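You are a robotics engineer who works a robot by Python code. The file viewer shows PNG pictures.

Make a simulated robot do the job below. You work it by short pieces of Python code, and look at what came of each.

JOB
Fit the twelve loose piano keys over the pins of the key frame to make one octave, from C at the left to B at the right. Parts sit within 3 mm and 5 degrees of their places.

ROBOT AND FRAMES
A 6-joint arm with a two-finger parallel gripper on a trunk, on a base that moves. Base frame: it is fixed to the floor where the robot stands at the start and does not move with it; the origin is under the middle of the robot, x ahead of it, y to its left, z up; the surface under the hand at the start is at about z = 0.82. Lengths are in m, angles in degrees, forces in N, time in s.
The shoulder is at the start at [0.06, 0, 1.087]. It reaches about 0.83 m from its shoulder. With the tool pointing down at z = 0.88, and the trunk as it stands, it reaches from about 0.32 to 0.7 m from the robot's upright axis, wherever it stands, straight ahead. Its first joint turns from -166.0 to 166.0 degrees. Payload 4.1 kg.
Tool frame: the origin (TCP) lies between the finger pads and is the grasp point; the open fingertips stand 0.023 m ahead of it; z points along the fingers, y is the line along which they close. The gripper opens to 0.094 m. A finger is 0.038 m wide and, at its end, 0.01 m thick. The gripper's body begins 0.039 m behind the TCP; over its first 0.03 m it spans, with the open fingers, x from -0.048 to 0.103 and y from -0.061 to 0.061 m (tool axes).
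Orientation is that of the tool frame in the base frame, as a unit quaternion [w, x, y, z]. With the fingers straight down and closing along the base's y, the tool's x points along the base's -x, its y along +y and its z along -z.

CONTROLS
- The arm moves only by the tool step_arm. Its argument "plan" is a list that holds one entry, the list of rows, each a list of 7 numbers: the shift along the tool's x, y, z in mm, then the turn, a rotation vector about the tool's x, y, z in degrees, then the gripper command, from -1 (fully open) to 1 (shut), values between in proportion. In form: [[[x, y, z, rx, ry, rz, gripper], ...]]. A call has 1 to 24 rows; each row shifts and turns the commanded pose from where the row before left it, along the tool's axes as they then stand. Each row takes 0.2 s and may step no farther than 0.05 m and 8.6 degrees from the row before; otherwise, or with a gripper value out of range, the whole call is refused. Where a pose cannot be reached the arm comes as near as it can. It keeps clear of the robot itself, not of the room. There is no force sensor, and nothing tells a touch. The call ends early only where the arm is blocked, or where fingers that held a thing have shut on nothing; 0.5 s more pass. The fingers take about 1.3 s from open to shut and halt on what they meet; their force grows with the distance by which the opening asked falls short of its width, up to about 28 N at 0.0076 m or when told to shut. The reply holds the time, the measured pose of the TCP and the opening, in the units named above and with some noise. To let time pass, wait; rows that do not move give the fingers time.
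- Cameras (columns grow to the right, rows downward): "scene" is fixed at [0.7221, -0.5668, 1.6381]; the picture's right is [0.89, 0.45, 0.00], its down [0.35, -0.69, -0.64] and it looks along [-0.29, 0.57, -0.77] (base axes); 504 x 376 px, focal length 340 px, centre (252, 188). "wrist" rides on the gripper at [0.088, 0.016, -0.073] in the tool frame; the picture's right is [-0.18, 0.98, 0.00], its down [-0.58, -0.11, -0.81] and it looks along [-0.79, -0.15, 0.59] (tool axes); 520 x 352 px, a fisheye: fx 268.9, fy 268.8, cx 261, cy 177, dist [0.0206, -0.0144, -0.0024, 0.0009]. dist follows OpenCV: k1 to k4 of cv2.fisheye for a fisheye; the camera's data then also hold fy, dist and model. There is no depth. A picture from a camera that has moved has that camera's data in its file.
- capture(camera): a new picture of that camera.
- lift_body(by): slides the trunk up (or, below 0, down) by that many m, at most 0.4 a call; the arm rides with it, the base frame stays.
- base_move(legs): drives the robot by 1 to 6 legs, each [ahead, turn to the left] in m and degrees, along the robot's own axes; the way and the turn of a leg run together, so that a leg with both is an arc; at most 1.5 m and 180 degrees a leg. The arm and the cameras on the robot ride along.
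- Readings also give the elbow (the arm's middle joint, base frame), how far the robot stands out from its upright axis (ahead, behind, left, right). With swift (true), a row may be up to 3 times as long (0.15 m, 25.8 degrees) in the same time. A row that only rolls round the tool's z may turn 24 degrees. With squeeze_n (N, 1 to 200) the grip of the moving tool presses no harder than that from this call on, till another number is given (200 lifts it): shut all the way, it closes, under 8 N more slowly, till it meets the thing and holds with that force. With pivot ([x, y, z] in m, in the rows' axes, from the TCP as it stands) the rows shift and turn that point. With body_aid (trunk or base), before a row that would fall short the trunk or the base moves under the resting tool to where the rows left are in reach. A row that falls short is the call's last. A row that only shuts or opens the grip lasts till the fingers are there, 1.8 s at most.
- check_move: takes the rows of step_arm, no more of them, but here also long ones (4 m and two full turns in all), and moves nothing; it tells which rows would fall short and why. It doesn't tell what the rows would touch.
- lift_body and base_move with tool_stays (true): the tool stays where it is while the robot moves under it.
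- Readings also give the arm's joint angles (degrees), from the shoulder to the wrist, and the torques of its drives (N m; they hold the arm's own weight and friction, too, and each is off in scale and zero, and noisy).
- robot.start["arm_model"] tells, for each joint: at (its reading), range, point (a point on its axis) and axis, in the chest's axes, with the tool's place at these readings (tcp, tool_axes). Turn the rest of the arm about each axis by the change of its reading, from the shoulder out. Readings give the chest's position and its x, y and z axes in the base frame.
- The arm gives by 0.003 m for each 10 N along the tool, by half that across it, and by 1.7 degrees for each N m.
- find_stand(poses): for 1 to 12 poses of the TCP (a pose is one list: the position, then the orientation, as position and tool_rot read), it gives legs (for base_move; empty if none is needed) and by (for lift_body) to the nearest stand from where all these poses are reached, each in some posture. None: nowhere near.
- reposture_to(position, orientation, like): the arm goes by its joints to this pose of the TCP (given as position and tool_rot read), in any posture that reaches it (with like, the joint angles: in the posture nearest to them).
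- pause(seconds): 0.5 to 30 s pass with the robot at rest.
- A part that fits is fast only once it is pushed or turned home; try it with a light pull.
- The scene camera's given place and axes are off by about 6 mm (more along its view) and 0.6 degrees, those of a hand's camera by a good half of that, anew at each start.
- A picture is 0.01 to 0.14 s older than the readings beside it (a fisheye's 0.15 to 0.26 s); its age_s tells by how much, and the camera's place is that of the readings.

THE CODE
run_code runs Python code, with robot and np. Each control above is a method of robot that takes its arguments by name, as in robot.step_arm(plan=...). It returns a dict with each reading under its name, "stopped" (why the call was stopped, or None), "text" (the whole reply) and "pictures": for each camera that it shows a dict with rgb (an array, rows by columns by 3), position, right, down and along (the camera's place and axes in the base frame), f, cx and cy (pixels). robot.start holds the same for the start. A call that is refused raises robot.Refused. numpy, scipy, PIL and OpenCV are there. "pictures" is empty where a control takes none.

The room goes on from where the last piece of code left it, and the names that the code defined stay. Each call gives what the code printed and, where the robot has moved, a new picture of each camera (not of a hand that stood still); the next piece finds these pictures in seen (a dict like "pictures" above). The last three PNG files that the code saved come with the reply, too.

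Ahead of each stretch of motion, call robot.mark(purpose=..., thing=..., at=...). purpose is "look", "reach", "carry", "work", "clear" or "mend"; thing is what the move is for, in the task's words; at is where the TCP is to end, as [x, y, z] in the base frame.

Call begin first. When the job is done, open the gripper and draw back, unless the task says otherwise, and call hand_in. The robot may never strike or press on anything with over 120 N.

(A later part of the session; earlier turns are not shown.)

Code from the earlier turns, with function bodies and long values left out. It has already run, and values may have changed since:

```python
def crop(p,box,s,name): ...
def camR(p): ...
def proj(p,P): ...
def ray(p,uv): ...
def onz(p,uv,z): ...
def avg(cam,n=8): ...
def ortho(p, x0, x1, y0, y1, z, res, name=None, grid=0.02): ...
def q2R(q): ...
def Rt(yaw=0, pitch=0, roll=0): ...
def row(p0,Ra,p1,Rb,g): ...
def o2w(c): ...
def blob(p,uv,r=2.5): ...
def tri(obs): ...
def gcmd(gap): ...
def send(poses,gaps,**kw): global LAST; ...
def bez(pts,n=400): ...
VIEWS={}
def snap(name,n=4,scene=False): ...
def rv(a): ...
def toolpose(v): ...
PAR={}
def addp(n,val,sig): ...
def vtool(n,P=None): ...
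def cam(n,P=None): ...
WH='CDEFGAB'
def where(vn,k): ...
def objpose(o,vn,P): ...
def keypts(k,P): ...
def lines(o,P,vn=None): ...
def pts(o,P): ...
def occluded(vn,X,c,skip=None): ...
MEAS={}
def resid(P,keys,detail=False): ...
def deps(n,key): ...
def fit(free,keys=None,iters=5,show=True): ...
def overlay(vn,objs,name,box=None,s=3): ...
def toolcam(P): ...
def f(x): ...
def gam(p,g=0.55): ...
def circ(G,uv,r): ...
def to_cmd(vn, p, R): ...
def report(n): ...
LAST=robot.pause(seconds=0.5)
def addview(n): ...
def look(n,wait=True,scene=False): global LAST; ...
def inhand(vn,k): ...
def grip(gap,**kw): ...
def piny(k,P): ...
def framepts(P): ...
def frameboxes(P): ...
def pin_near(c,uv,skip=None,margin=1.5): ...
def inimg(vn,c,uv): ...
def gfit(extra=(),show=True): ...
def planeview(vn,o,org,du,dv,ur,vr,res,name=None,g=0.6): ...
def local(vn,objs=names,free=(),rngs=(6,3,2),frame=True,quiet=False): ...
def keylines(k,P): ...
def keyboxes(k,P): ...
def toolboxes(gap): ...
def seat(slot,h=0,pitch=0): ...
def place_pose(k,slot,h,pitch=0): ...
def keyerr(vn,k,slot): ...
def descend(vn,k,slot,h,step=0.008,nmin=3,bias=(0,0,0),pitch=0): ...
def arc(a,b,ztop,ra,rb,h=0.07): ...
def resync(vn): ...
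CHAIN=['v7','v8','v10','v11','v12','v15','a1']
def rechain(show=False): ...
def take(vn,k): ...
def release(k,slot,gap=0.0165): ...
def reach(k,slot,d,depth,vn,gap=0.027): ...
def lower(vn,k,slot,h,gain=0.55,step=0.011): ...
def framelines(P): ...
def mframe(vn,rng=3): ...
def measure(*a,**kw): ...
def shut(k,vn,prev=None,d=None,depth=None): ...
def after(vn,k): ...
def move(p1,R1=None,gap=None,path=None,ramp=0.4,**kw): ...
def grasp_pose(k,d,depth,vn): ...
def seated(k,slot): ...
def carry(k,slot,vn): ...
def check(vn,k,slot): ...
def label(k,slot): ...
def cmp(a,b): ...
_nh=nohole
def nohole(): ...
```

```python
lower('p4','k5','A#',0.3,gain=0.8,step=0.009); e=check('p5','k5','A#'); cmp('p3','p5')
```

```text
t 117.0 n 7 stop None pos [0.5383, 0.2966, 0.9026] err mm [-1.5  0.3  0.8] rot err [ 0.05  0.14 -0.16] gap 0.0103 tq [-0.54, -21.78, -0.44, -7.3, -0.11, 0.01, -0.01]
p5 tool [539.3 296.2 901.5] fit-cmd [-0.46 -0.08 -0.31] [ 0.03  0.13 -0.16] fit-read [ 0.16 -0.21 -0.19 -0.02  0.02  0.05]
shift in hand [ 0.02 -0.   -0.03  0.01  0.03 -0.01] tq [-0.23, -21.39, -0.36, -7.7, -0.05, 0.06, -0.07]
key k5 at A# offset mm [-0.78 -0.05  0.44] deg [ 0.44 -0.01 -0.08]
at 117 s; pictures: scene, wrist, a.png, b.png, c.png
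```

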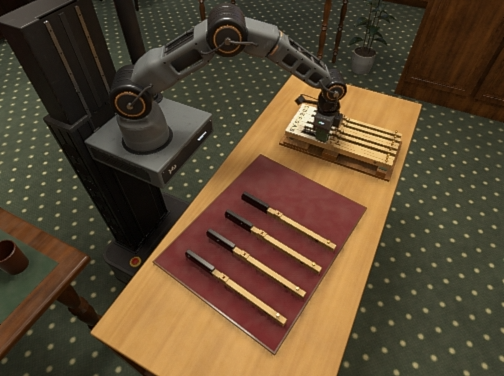

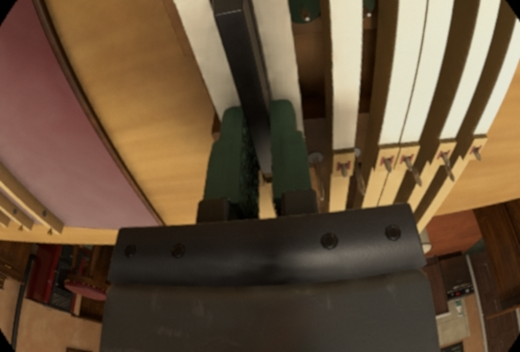

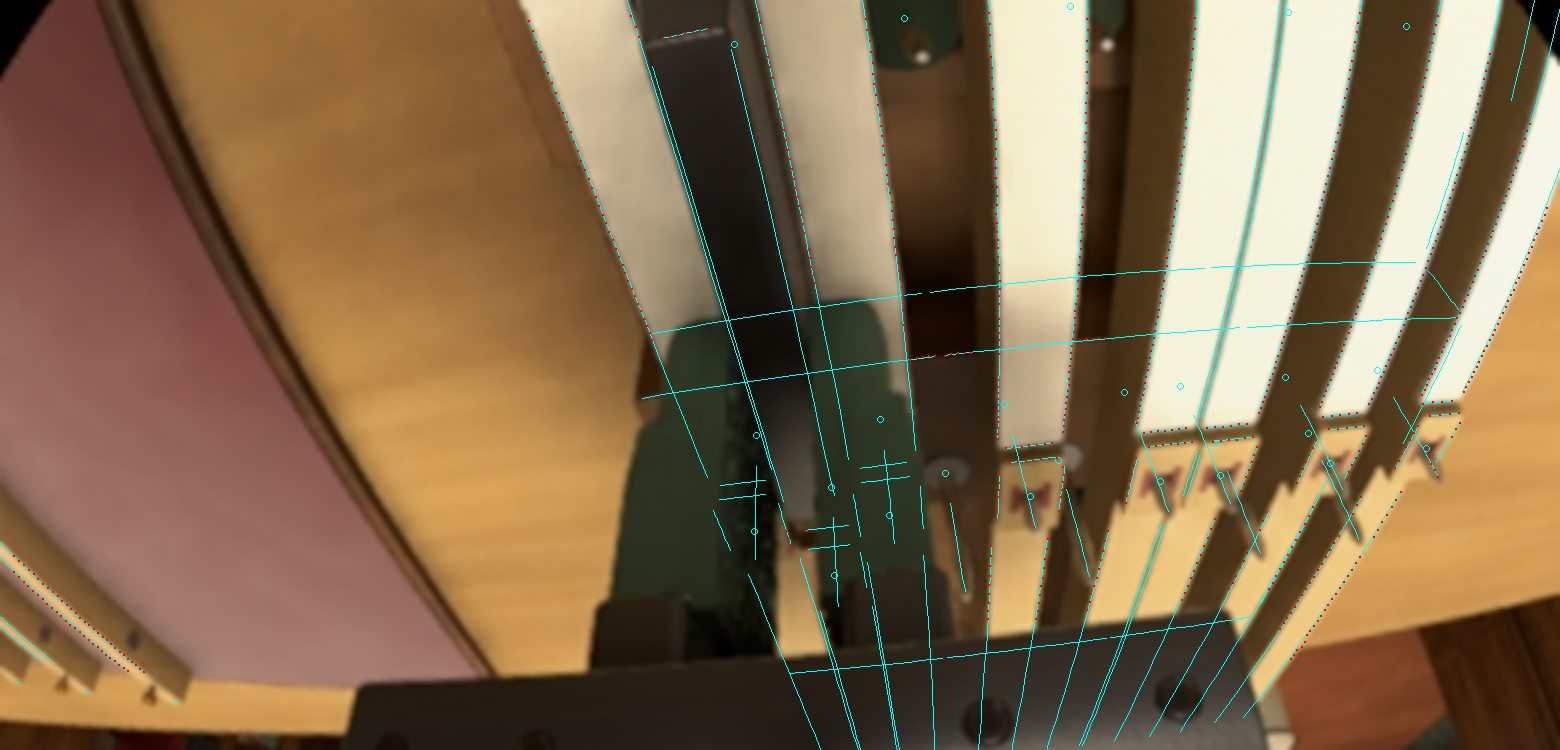

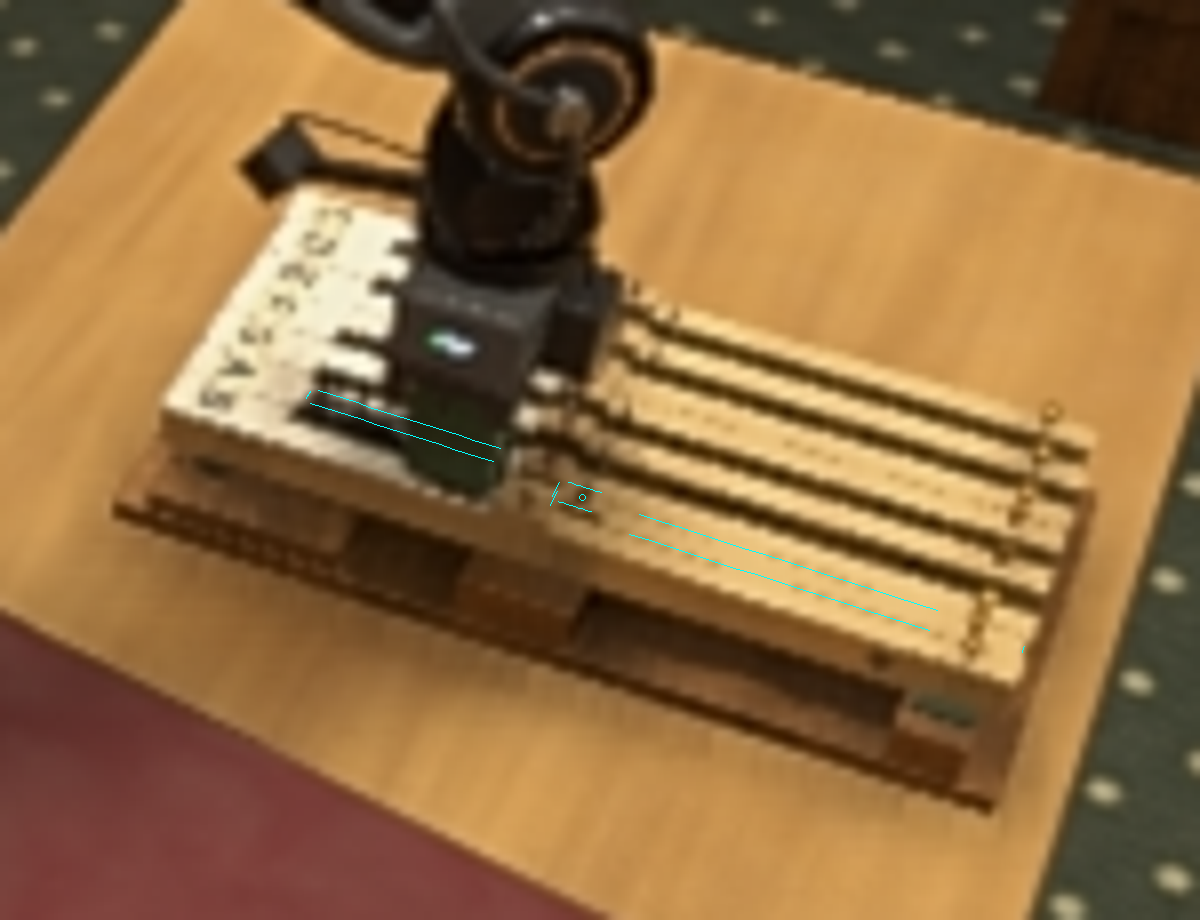

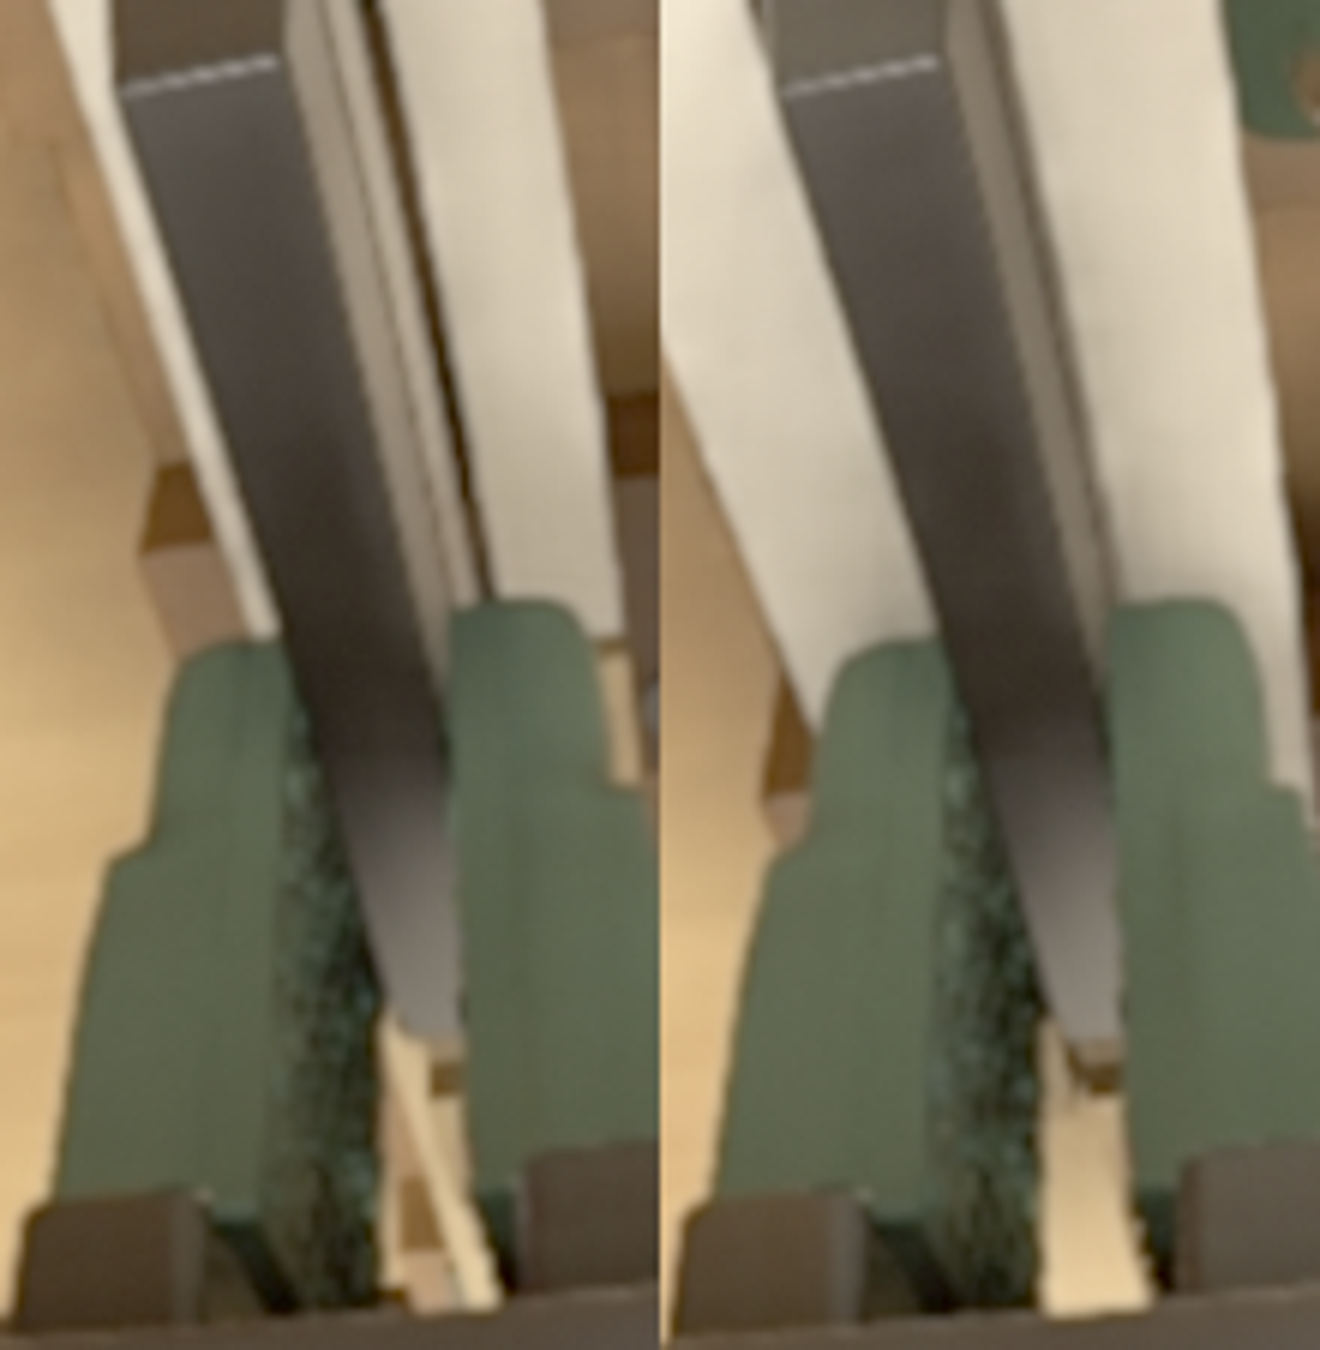

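```python
CHAIN.append('p5'); release('k5','A#',0.019); w=avg('wrist',1); print(w['age_s']); crop(w,(100,0,420,230),3,'c.png')
```

```text
t 118.3 n 1 stop None pos [0.5382, 0.2968, 0.9025] err mm [-1.6  0.5  0.7] rot err [ 0.05  0.14 -0.16] gap 0.0193 tq [-0.4, -21.42, -0.58, -7.22, -0.02, 0.06, -0.03]
0.193
at 118 s; pictures: scene, wrist, c.png
```

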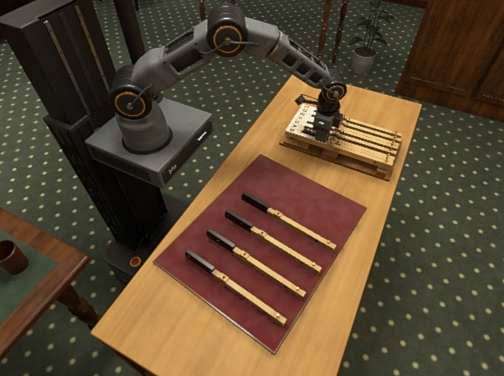

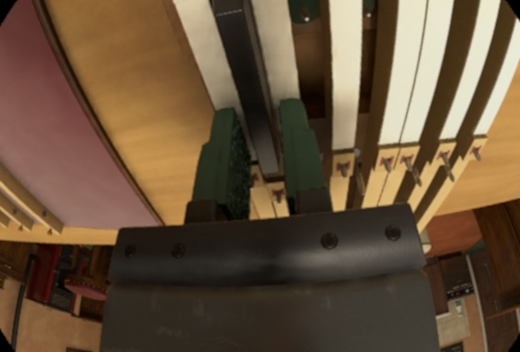

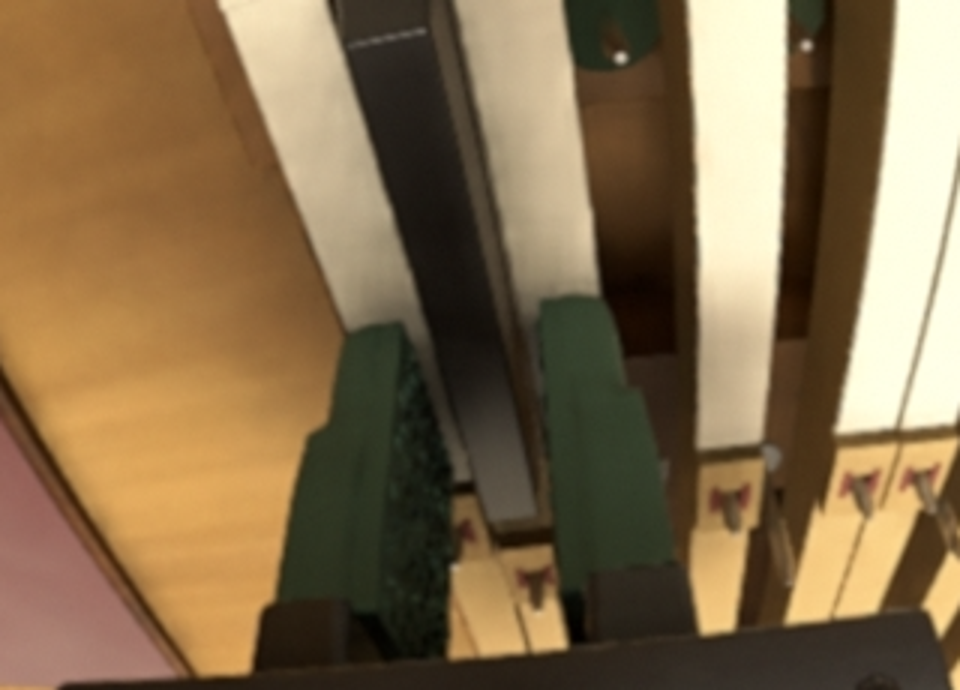

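```python
def fetch(k,slot,t,d=55.5):
    rechain(); reach(k,slot,d,9.5,t+'1',gap=0.026)
    h=inhand(t+'1',k); dep=PAR['Hk'][0]+23+h[2]; assert abs(h[1])<2.5
    if 8.0<dep<10.9 and h[0]>53.2: shut(k,t+'2')
    else: shut(k,t+'2',t+'1',(h[0]+d)/2 if h[0]>53.2 else d,(dep+2*9.5)/3)
    assert LAST['finger_gap']>0.009
    carry(k,slot,t+'3'); cmp(t+'2',t+'3')
fetch('k4','G#','q')
```

```text
t 121.6 n 14 stop None pos [0.4763, -0.0264, 0.8733] err mm [-1.1 -1.1 -0.3] rot err [0.02 0.23 0.33] gap 0.0266 tq [-0.1, -16.78, -0.66, -5.15, 0.03, -0.03, -0.05]
q1 tool [476.7 -25.9 873.3] fit-cmd [-0.67 -0.52 -0.29] [-0.02  0.21  0.3 ] fit-read [ 0.11  0.43  0.4  -0.03  0.04 -0.06]
   sd [0.04 0.03 0.06 0.02 0.03 0.02]
[ 56.26   0.37 -47.86   0.06  -0.2   -0.3 ] depth 10.0
t 122.8 n 1 stop None pos [0.4764, -0.0264, 0.8734] err mm [-1.  -1.1 -0.2] rot err [ 0.02  0.23 -0.13] gap 0.0104 tq [-0.13, -16.38, -0.81, -5.41, -0.07, 0.17, -0.07]
q2 tool [476.7 -25.7 873.4] fit-cmd [-0.75 -0.34 -0.2 ] [-0.03  0.17 -0.18] fit-read [-0.19  0.2   0.58 -0.05  0.02 -0.03]
   sd [0.27 0.19 0.2  0.04 0.05 0.05]
before closing [ 56.33   0.67 -47.99   0.05  -0.17   0.18]
n 243 median px 0.109 rms 0.177
  handk4 [ 56.17  -0.11 -47.92   0.08  -0.2   -0.1 ] +- [0.12 0.11 0.12 0.18 0.08 0.05]
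q2 tool [476.7 -25.7 873.4] fit-cmd [-0.75 -0.34 -0.2 ] [-0.03  0.17 -0.18] fit-read [-0.19  0.2   0.58 -0.05  0.02 -0.03]
   sd [0.27 0.19 0.2  0.04 0.05 0.05]
t 127.2 n 21 stop None pos [0.5389, 0.3252, 0.9414] err mm [-1.2  1.  -1. ] rot err [-0.15 -0.09 -0.21] gap 0.0104 tq [-0.62, -22.32, -0.46, -7.67, 0.0, -0.05, -0.02]
key k4 at G# offset mm [-0.87  0.5  40.61] deg [-0.22 -0.02 -0.21]
q3 tool [539.  325.1 941.5] fit-cmd [-1.03  0.89 -0.93] [-0.22 -0.08 -0.19] fit-read [ 0.93 -0.15  0.22 -0.02 -0.06 -0.01]
shift in hand [ 0.03 -0.   -0.01  0.01  0.05 -0.01]
key k4 at G# offset mm [-1.02  0.56 40.71] deg [-0.21 -0.03 -0.2 ]
{'C': 0.07, 'k4': 0.03, 'G': 0.1, 'E': 0.07, 'F': 0.22, 'D': 0.07, 'A': 0.12, 'frame': 0.13, 'B': 0.09}
at 128 s; pictures: scene, wrist, a.png, b.png, c.png
```

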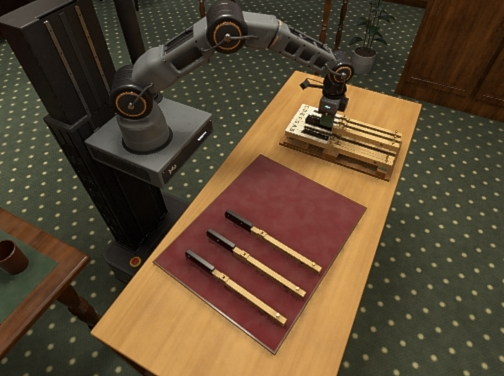

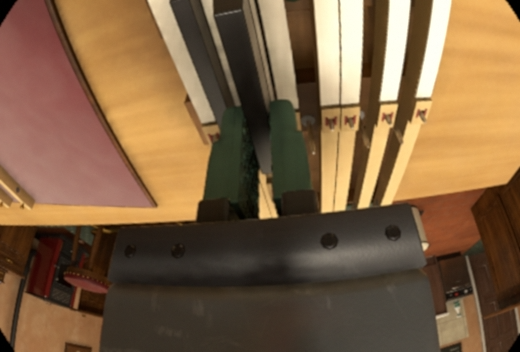

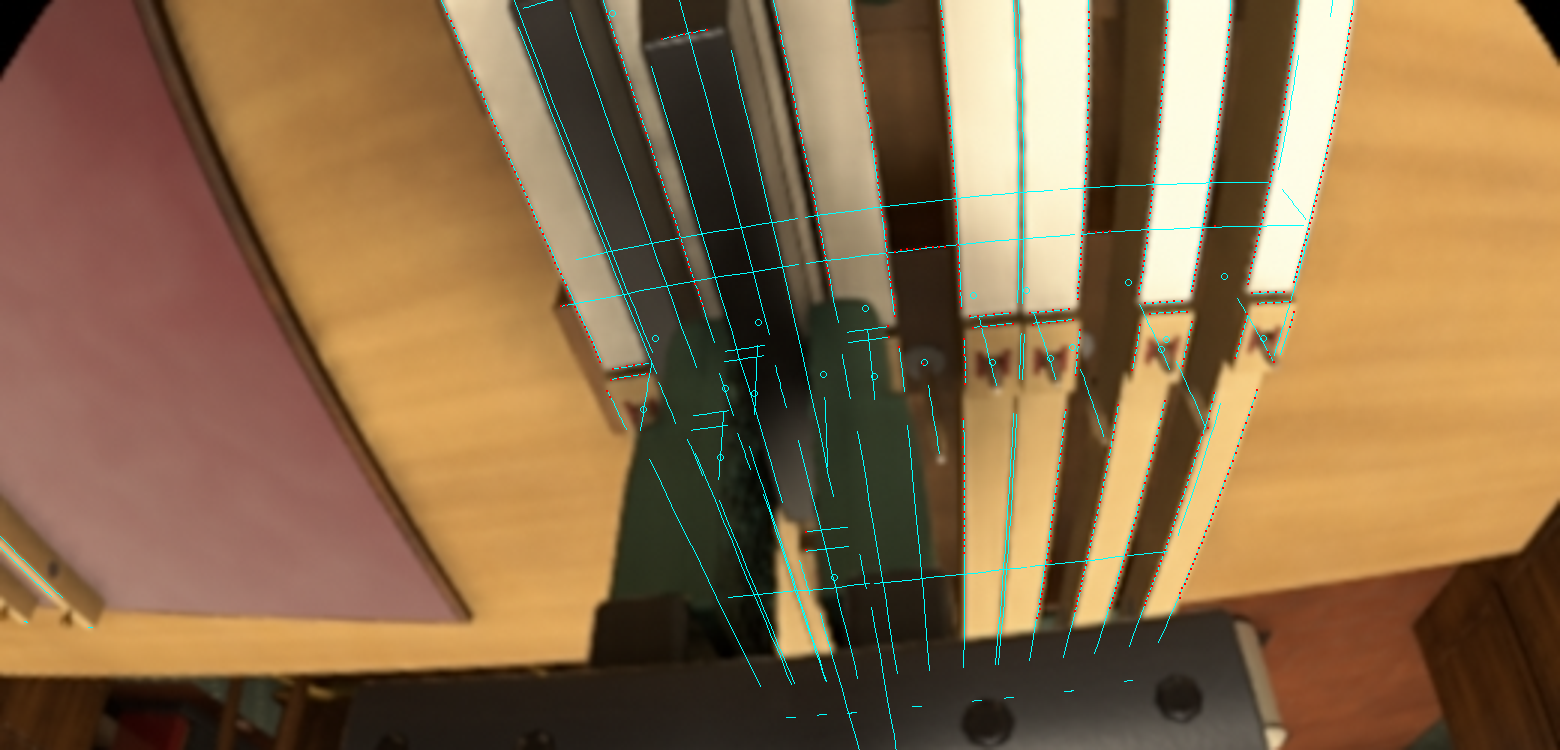

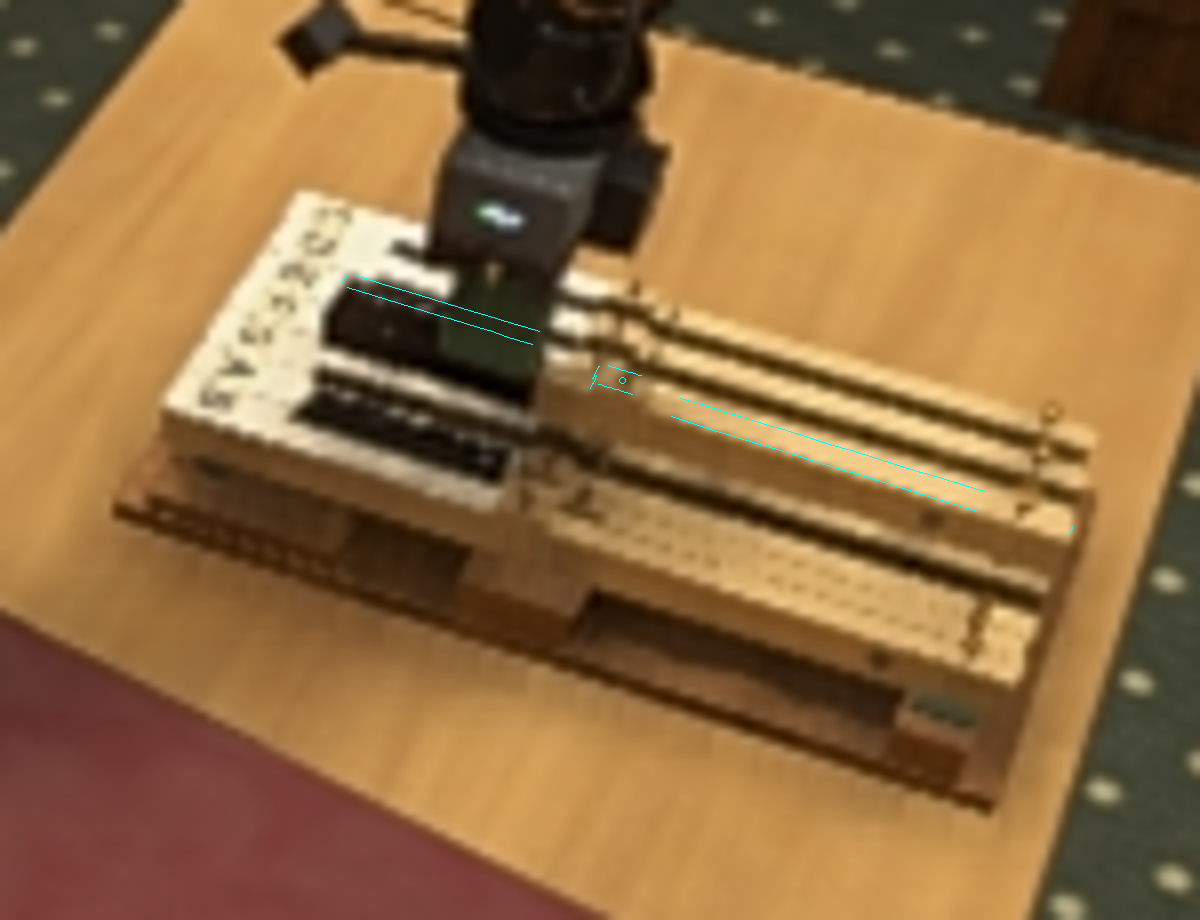

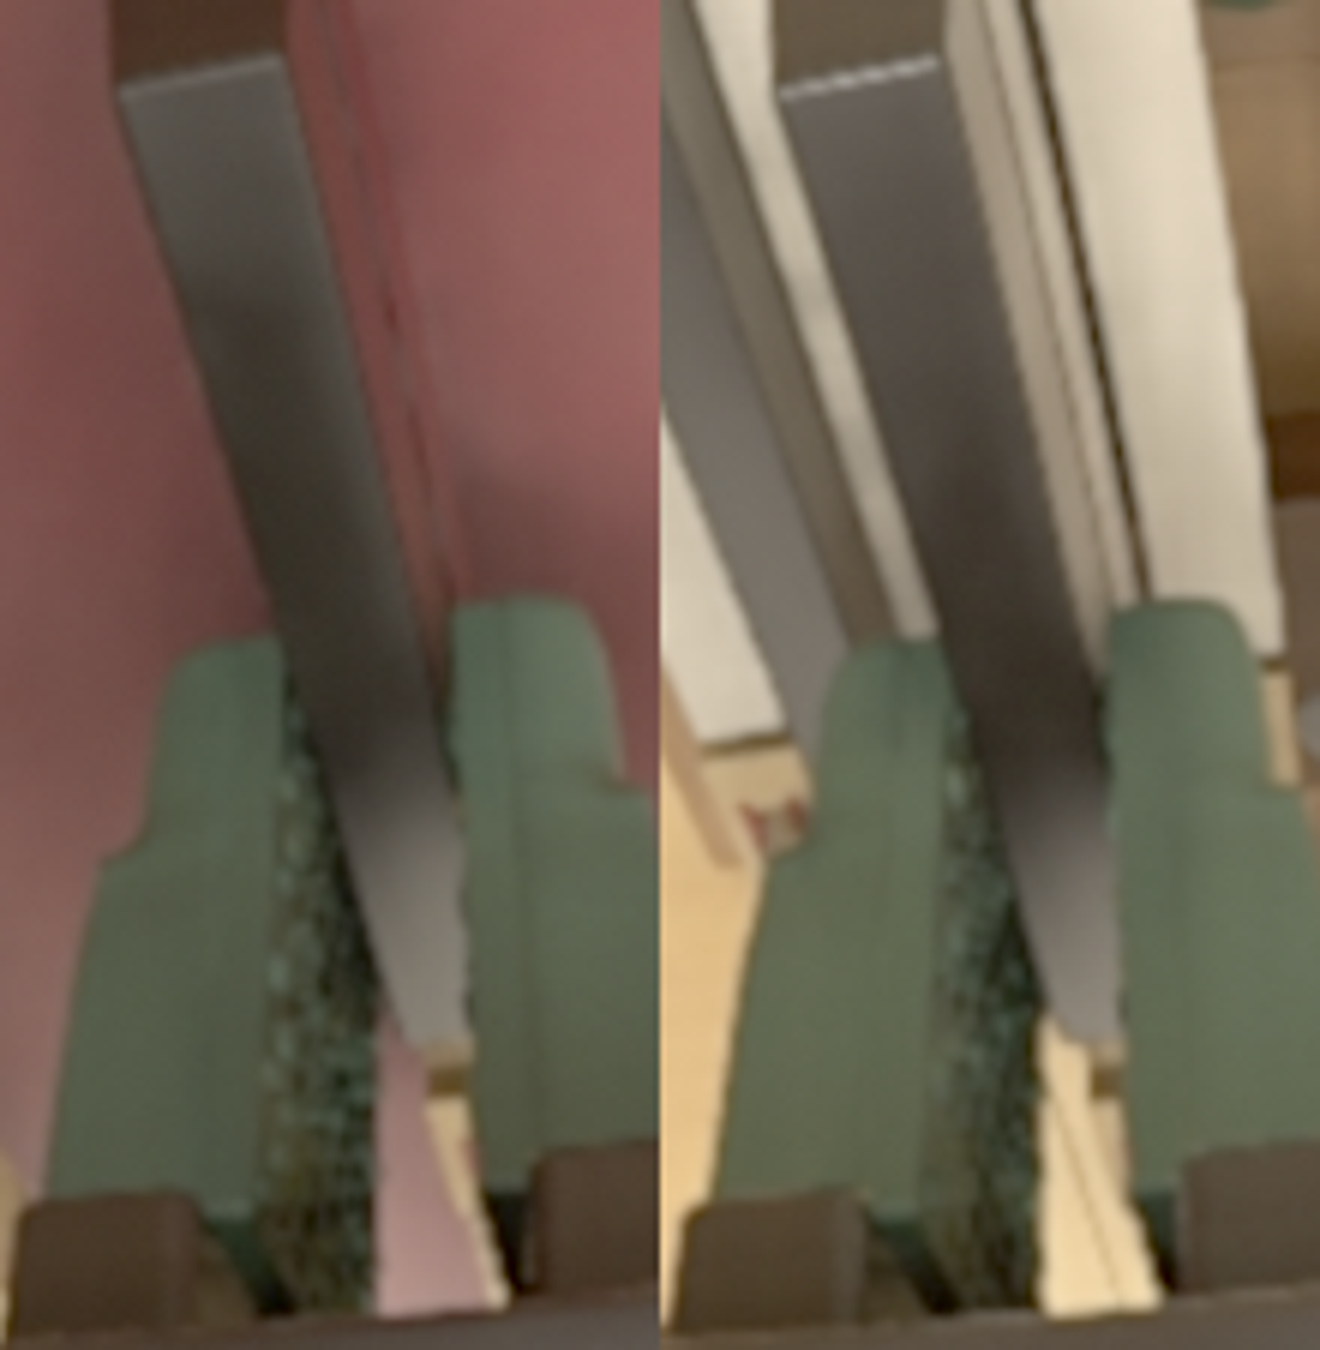

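```python
lower('q3','k4','G#',0.3,gain=0.45,step=0.009); e=check('q4','k4','G#'); cmp('q3','q4')
```

```text
t 129.5 n 8 stop None pos [0.5387, 0.3236, 0.9027] err mm [-1.8 -0.2  1.1] rot err [-0.24 -0.1  -0.19] gap 0.0104 tq [0.53, -21.71, -0.94, -7.84, -0.02, 0.15, -0.07]
q4 tool [539.3 323.9 901.3] fit-cmd [-1.21  0.12 -0.23] [-0.23 -0.05 -0.19] fit-read [ 0.54 -0.31 -0.43  0.02  0.09  0.  ]
shift in hand [ 0.05 -0.   -0.02  0.01 -0.02 -0.02] tq [-0.11, -21.6, -0.64, -7.66, -0.08, 0.01, -0.04]
key k4 at G# offset mm [-0.71 -0.48  0.5 ] deg [-0.11 -0.   -0.12]
at 130 s; pictures: scene, wrist, a.png, b.png, c.png
```

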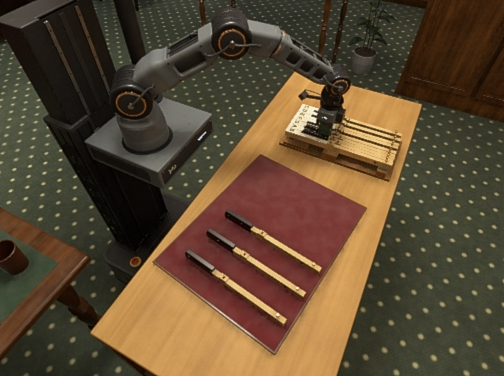

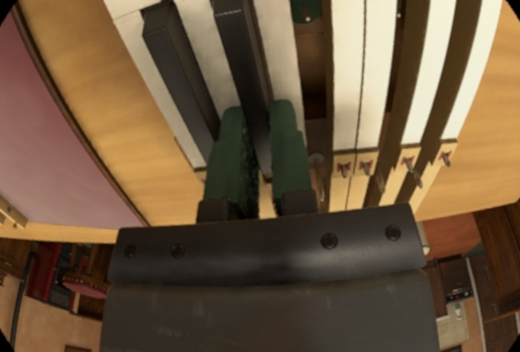

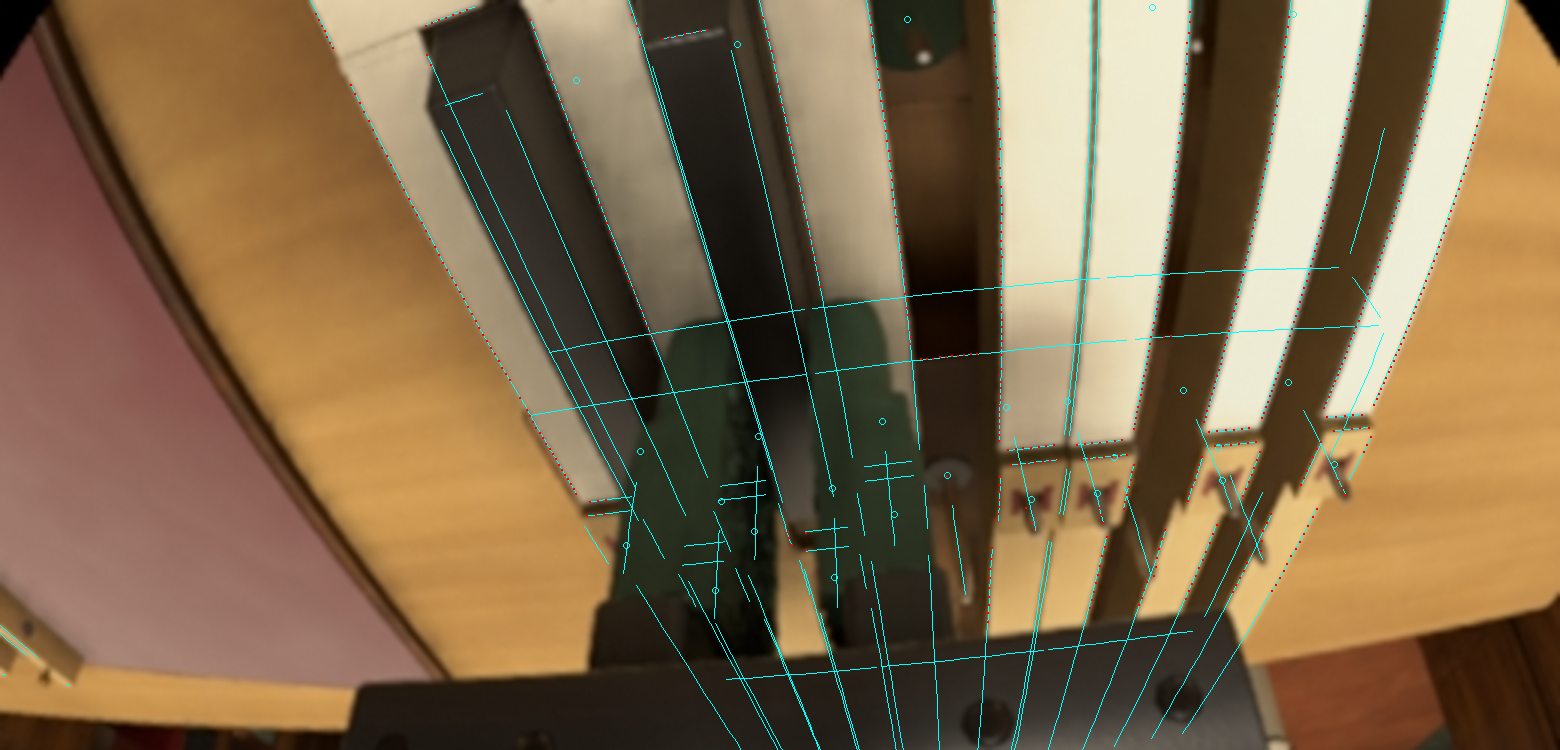

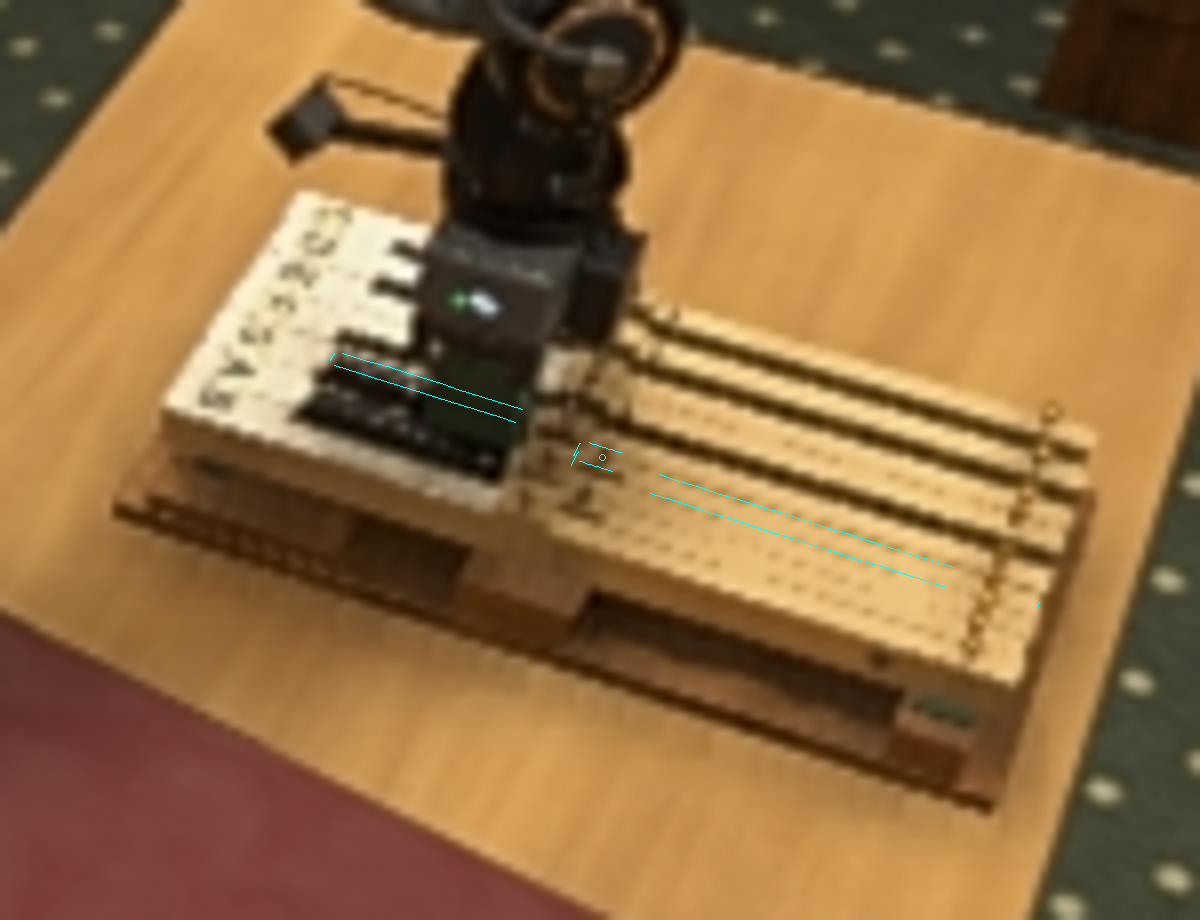

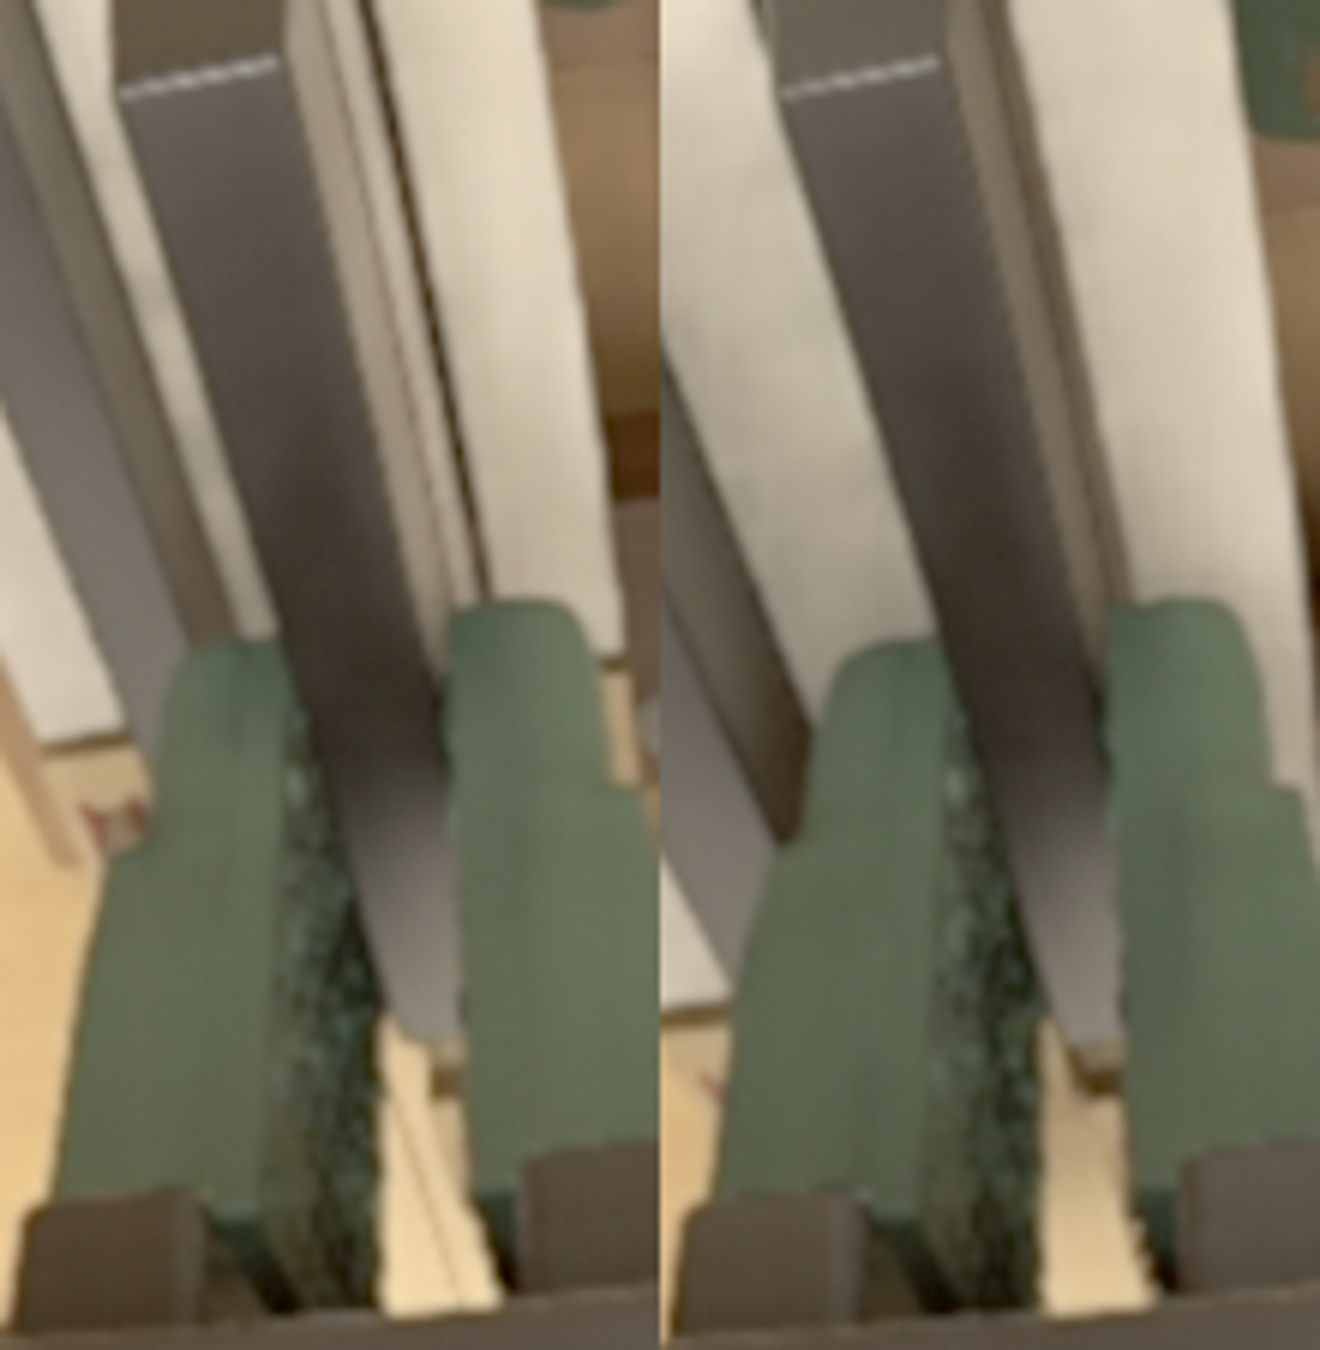

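```python
CHAIN.append('q4'); release('k4','G#',0.019); fetch('k3','F#','r')
```

```text
t 130.8 n 1 stop None pos [0.5389, 0.3234, 0.9026] err mm [-1.6 -0.4  1. ] rot err [ 0.22  0.24 -0.3 ] gap 0.0195 tq [-0.13, -21.65, -0.91, -7.82, 0.0, 0.1, -0.15]
t 134.7 n 17 stop None pos [0.4643, -0.1046, 0.8742] err mm [-1.  -0.1  0.7] rot err [0.12 0.11 0.  ] gap 0.0265 tq [-0.15, -16.36, -0.93, -5.12, -0.04, 0.0, -0.04]
r1 tool [ 464.4 -104.6  873.6] fit-cmd [-0.86 -0.15  0.07] [ 0.07  0.19 -0.05] fit-read [ 0.08 -0.11 -0.1  -0.07  0.08 -0.09]
   sd [0.05 0.03 0.07 0.03 0.03 0.02]
[ 56.49   0.31 -48.23  -0.03  -0.2    0.05] depth 9.6
t 135.9 n 1 stop None pos [0.4642, -0.1045, 0.8738] err mm [-1.1 -0.   0.3] rot err [0.12 0.11 0.  ] gap 0.0106 tq [0.12, -16.49, -0.89, -5.17, -0.02, 0.13, -0.05]
r2 tool [ 464.2 -104.5  873.6] fit-cmd [-1.09 -0.08  0.07] [0.09 0.13 0.03] fit-read [-0.16 -0.04  0.06 -0.05  0.01 -0.01]
   sd [0.28 0.2  0.23 0.05 0.06 0.06]
before closing [ 56.68   0.16 -48.3   -0.07  -0.14  -0.03]
n 178 median px 0.08 rms 0.141
  handk3 [ 56.45  -0.03 -48.09  -0.01  -0.19  -0.  ] +- [0.11 0.11 0.12 0.18 0.08 0.04]
r2 tool [ 464.2 -104.5  873.6] fit-cmd [-1.09 -0.08  0.07] [0.09 0.13 0.03] fit-read [-0.16 -0.04  0.06 -0.05  0.01 -0.01]
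   sd [0.28 0.2  0.23 0.05 0.06 0.06]
t 141.1 n 24 stop None pos [0.5391, 0.3519, 0.941] err mm [-0.7  0.4 -1.5] rot err [-0.24  0.27 -0.23] gap 0.0106 tq [-0.68, -22.41, -0.64, -8.79, -0.06, -0.07, -0.07]
key k3 at F# offset mm [-1.27  0.3  39.61] deg [-0.24  0.39 -0.23]
r3 tool [538.6 352.2 940.9] fit-cmd [-1.23  0.65 -1.58] [-0.19  0.26 -0.23] fit-read [-0.28  0.46  0.07  0.01  0.03 -0.01]
shift in hand [ 0.1   0.   -0.07  0.01  0.17 -0.  ]
key k3 at F# offset mm [-1.41  0.29 39.6 ] deg [-0.17  0.43 -0.24]
{'C': 0.1, 'G': 0.08, 'E': 0.14, 'k3': 0.04, 'F': 0.09, 'D': 0.1, 'A': 0.07, 'k5': 0.04, 'frame': 0.1, 'B': 0.09}
at 142 s; pictures: scene, wrist, a.png, b.png, c.png
```

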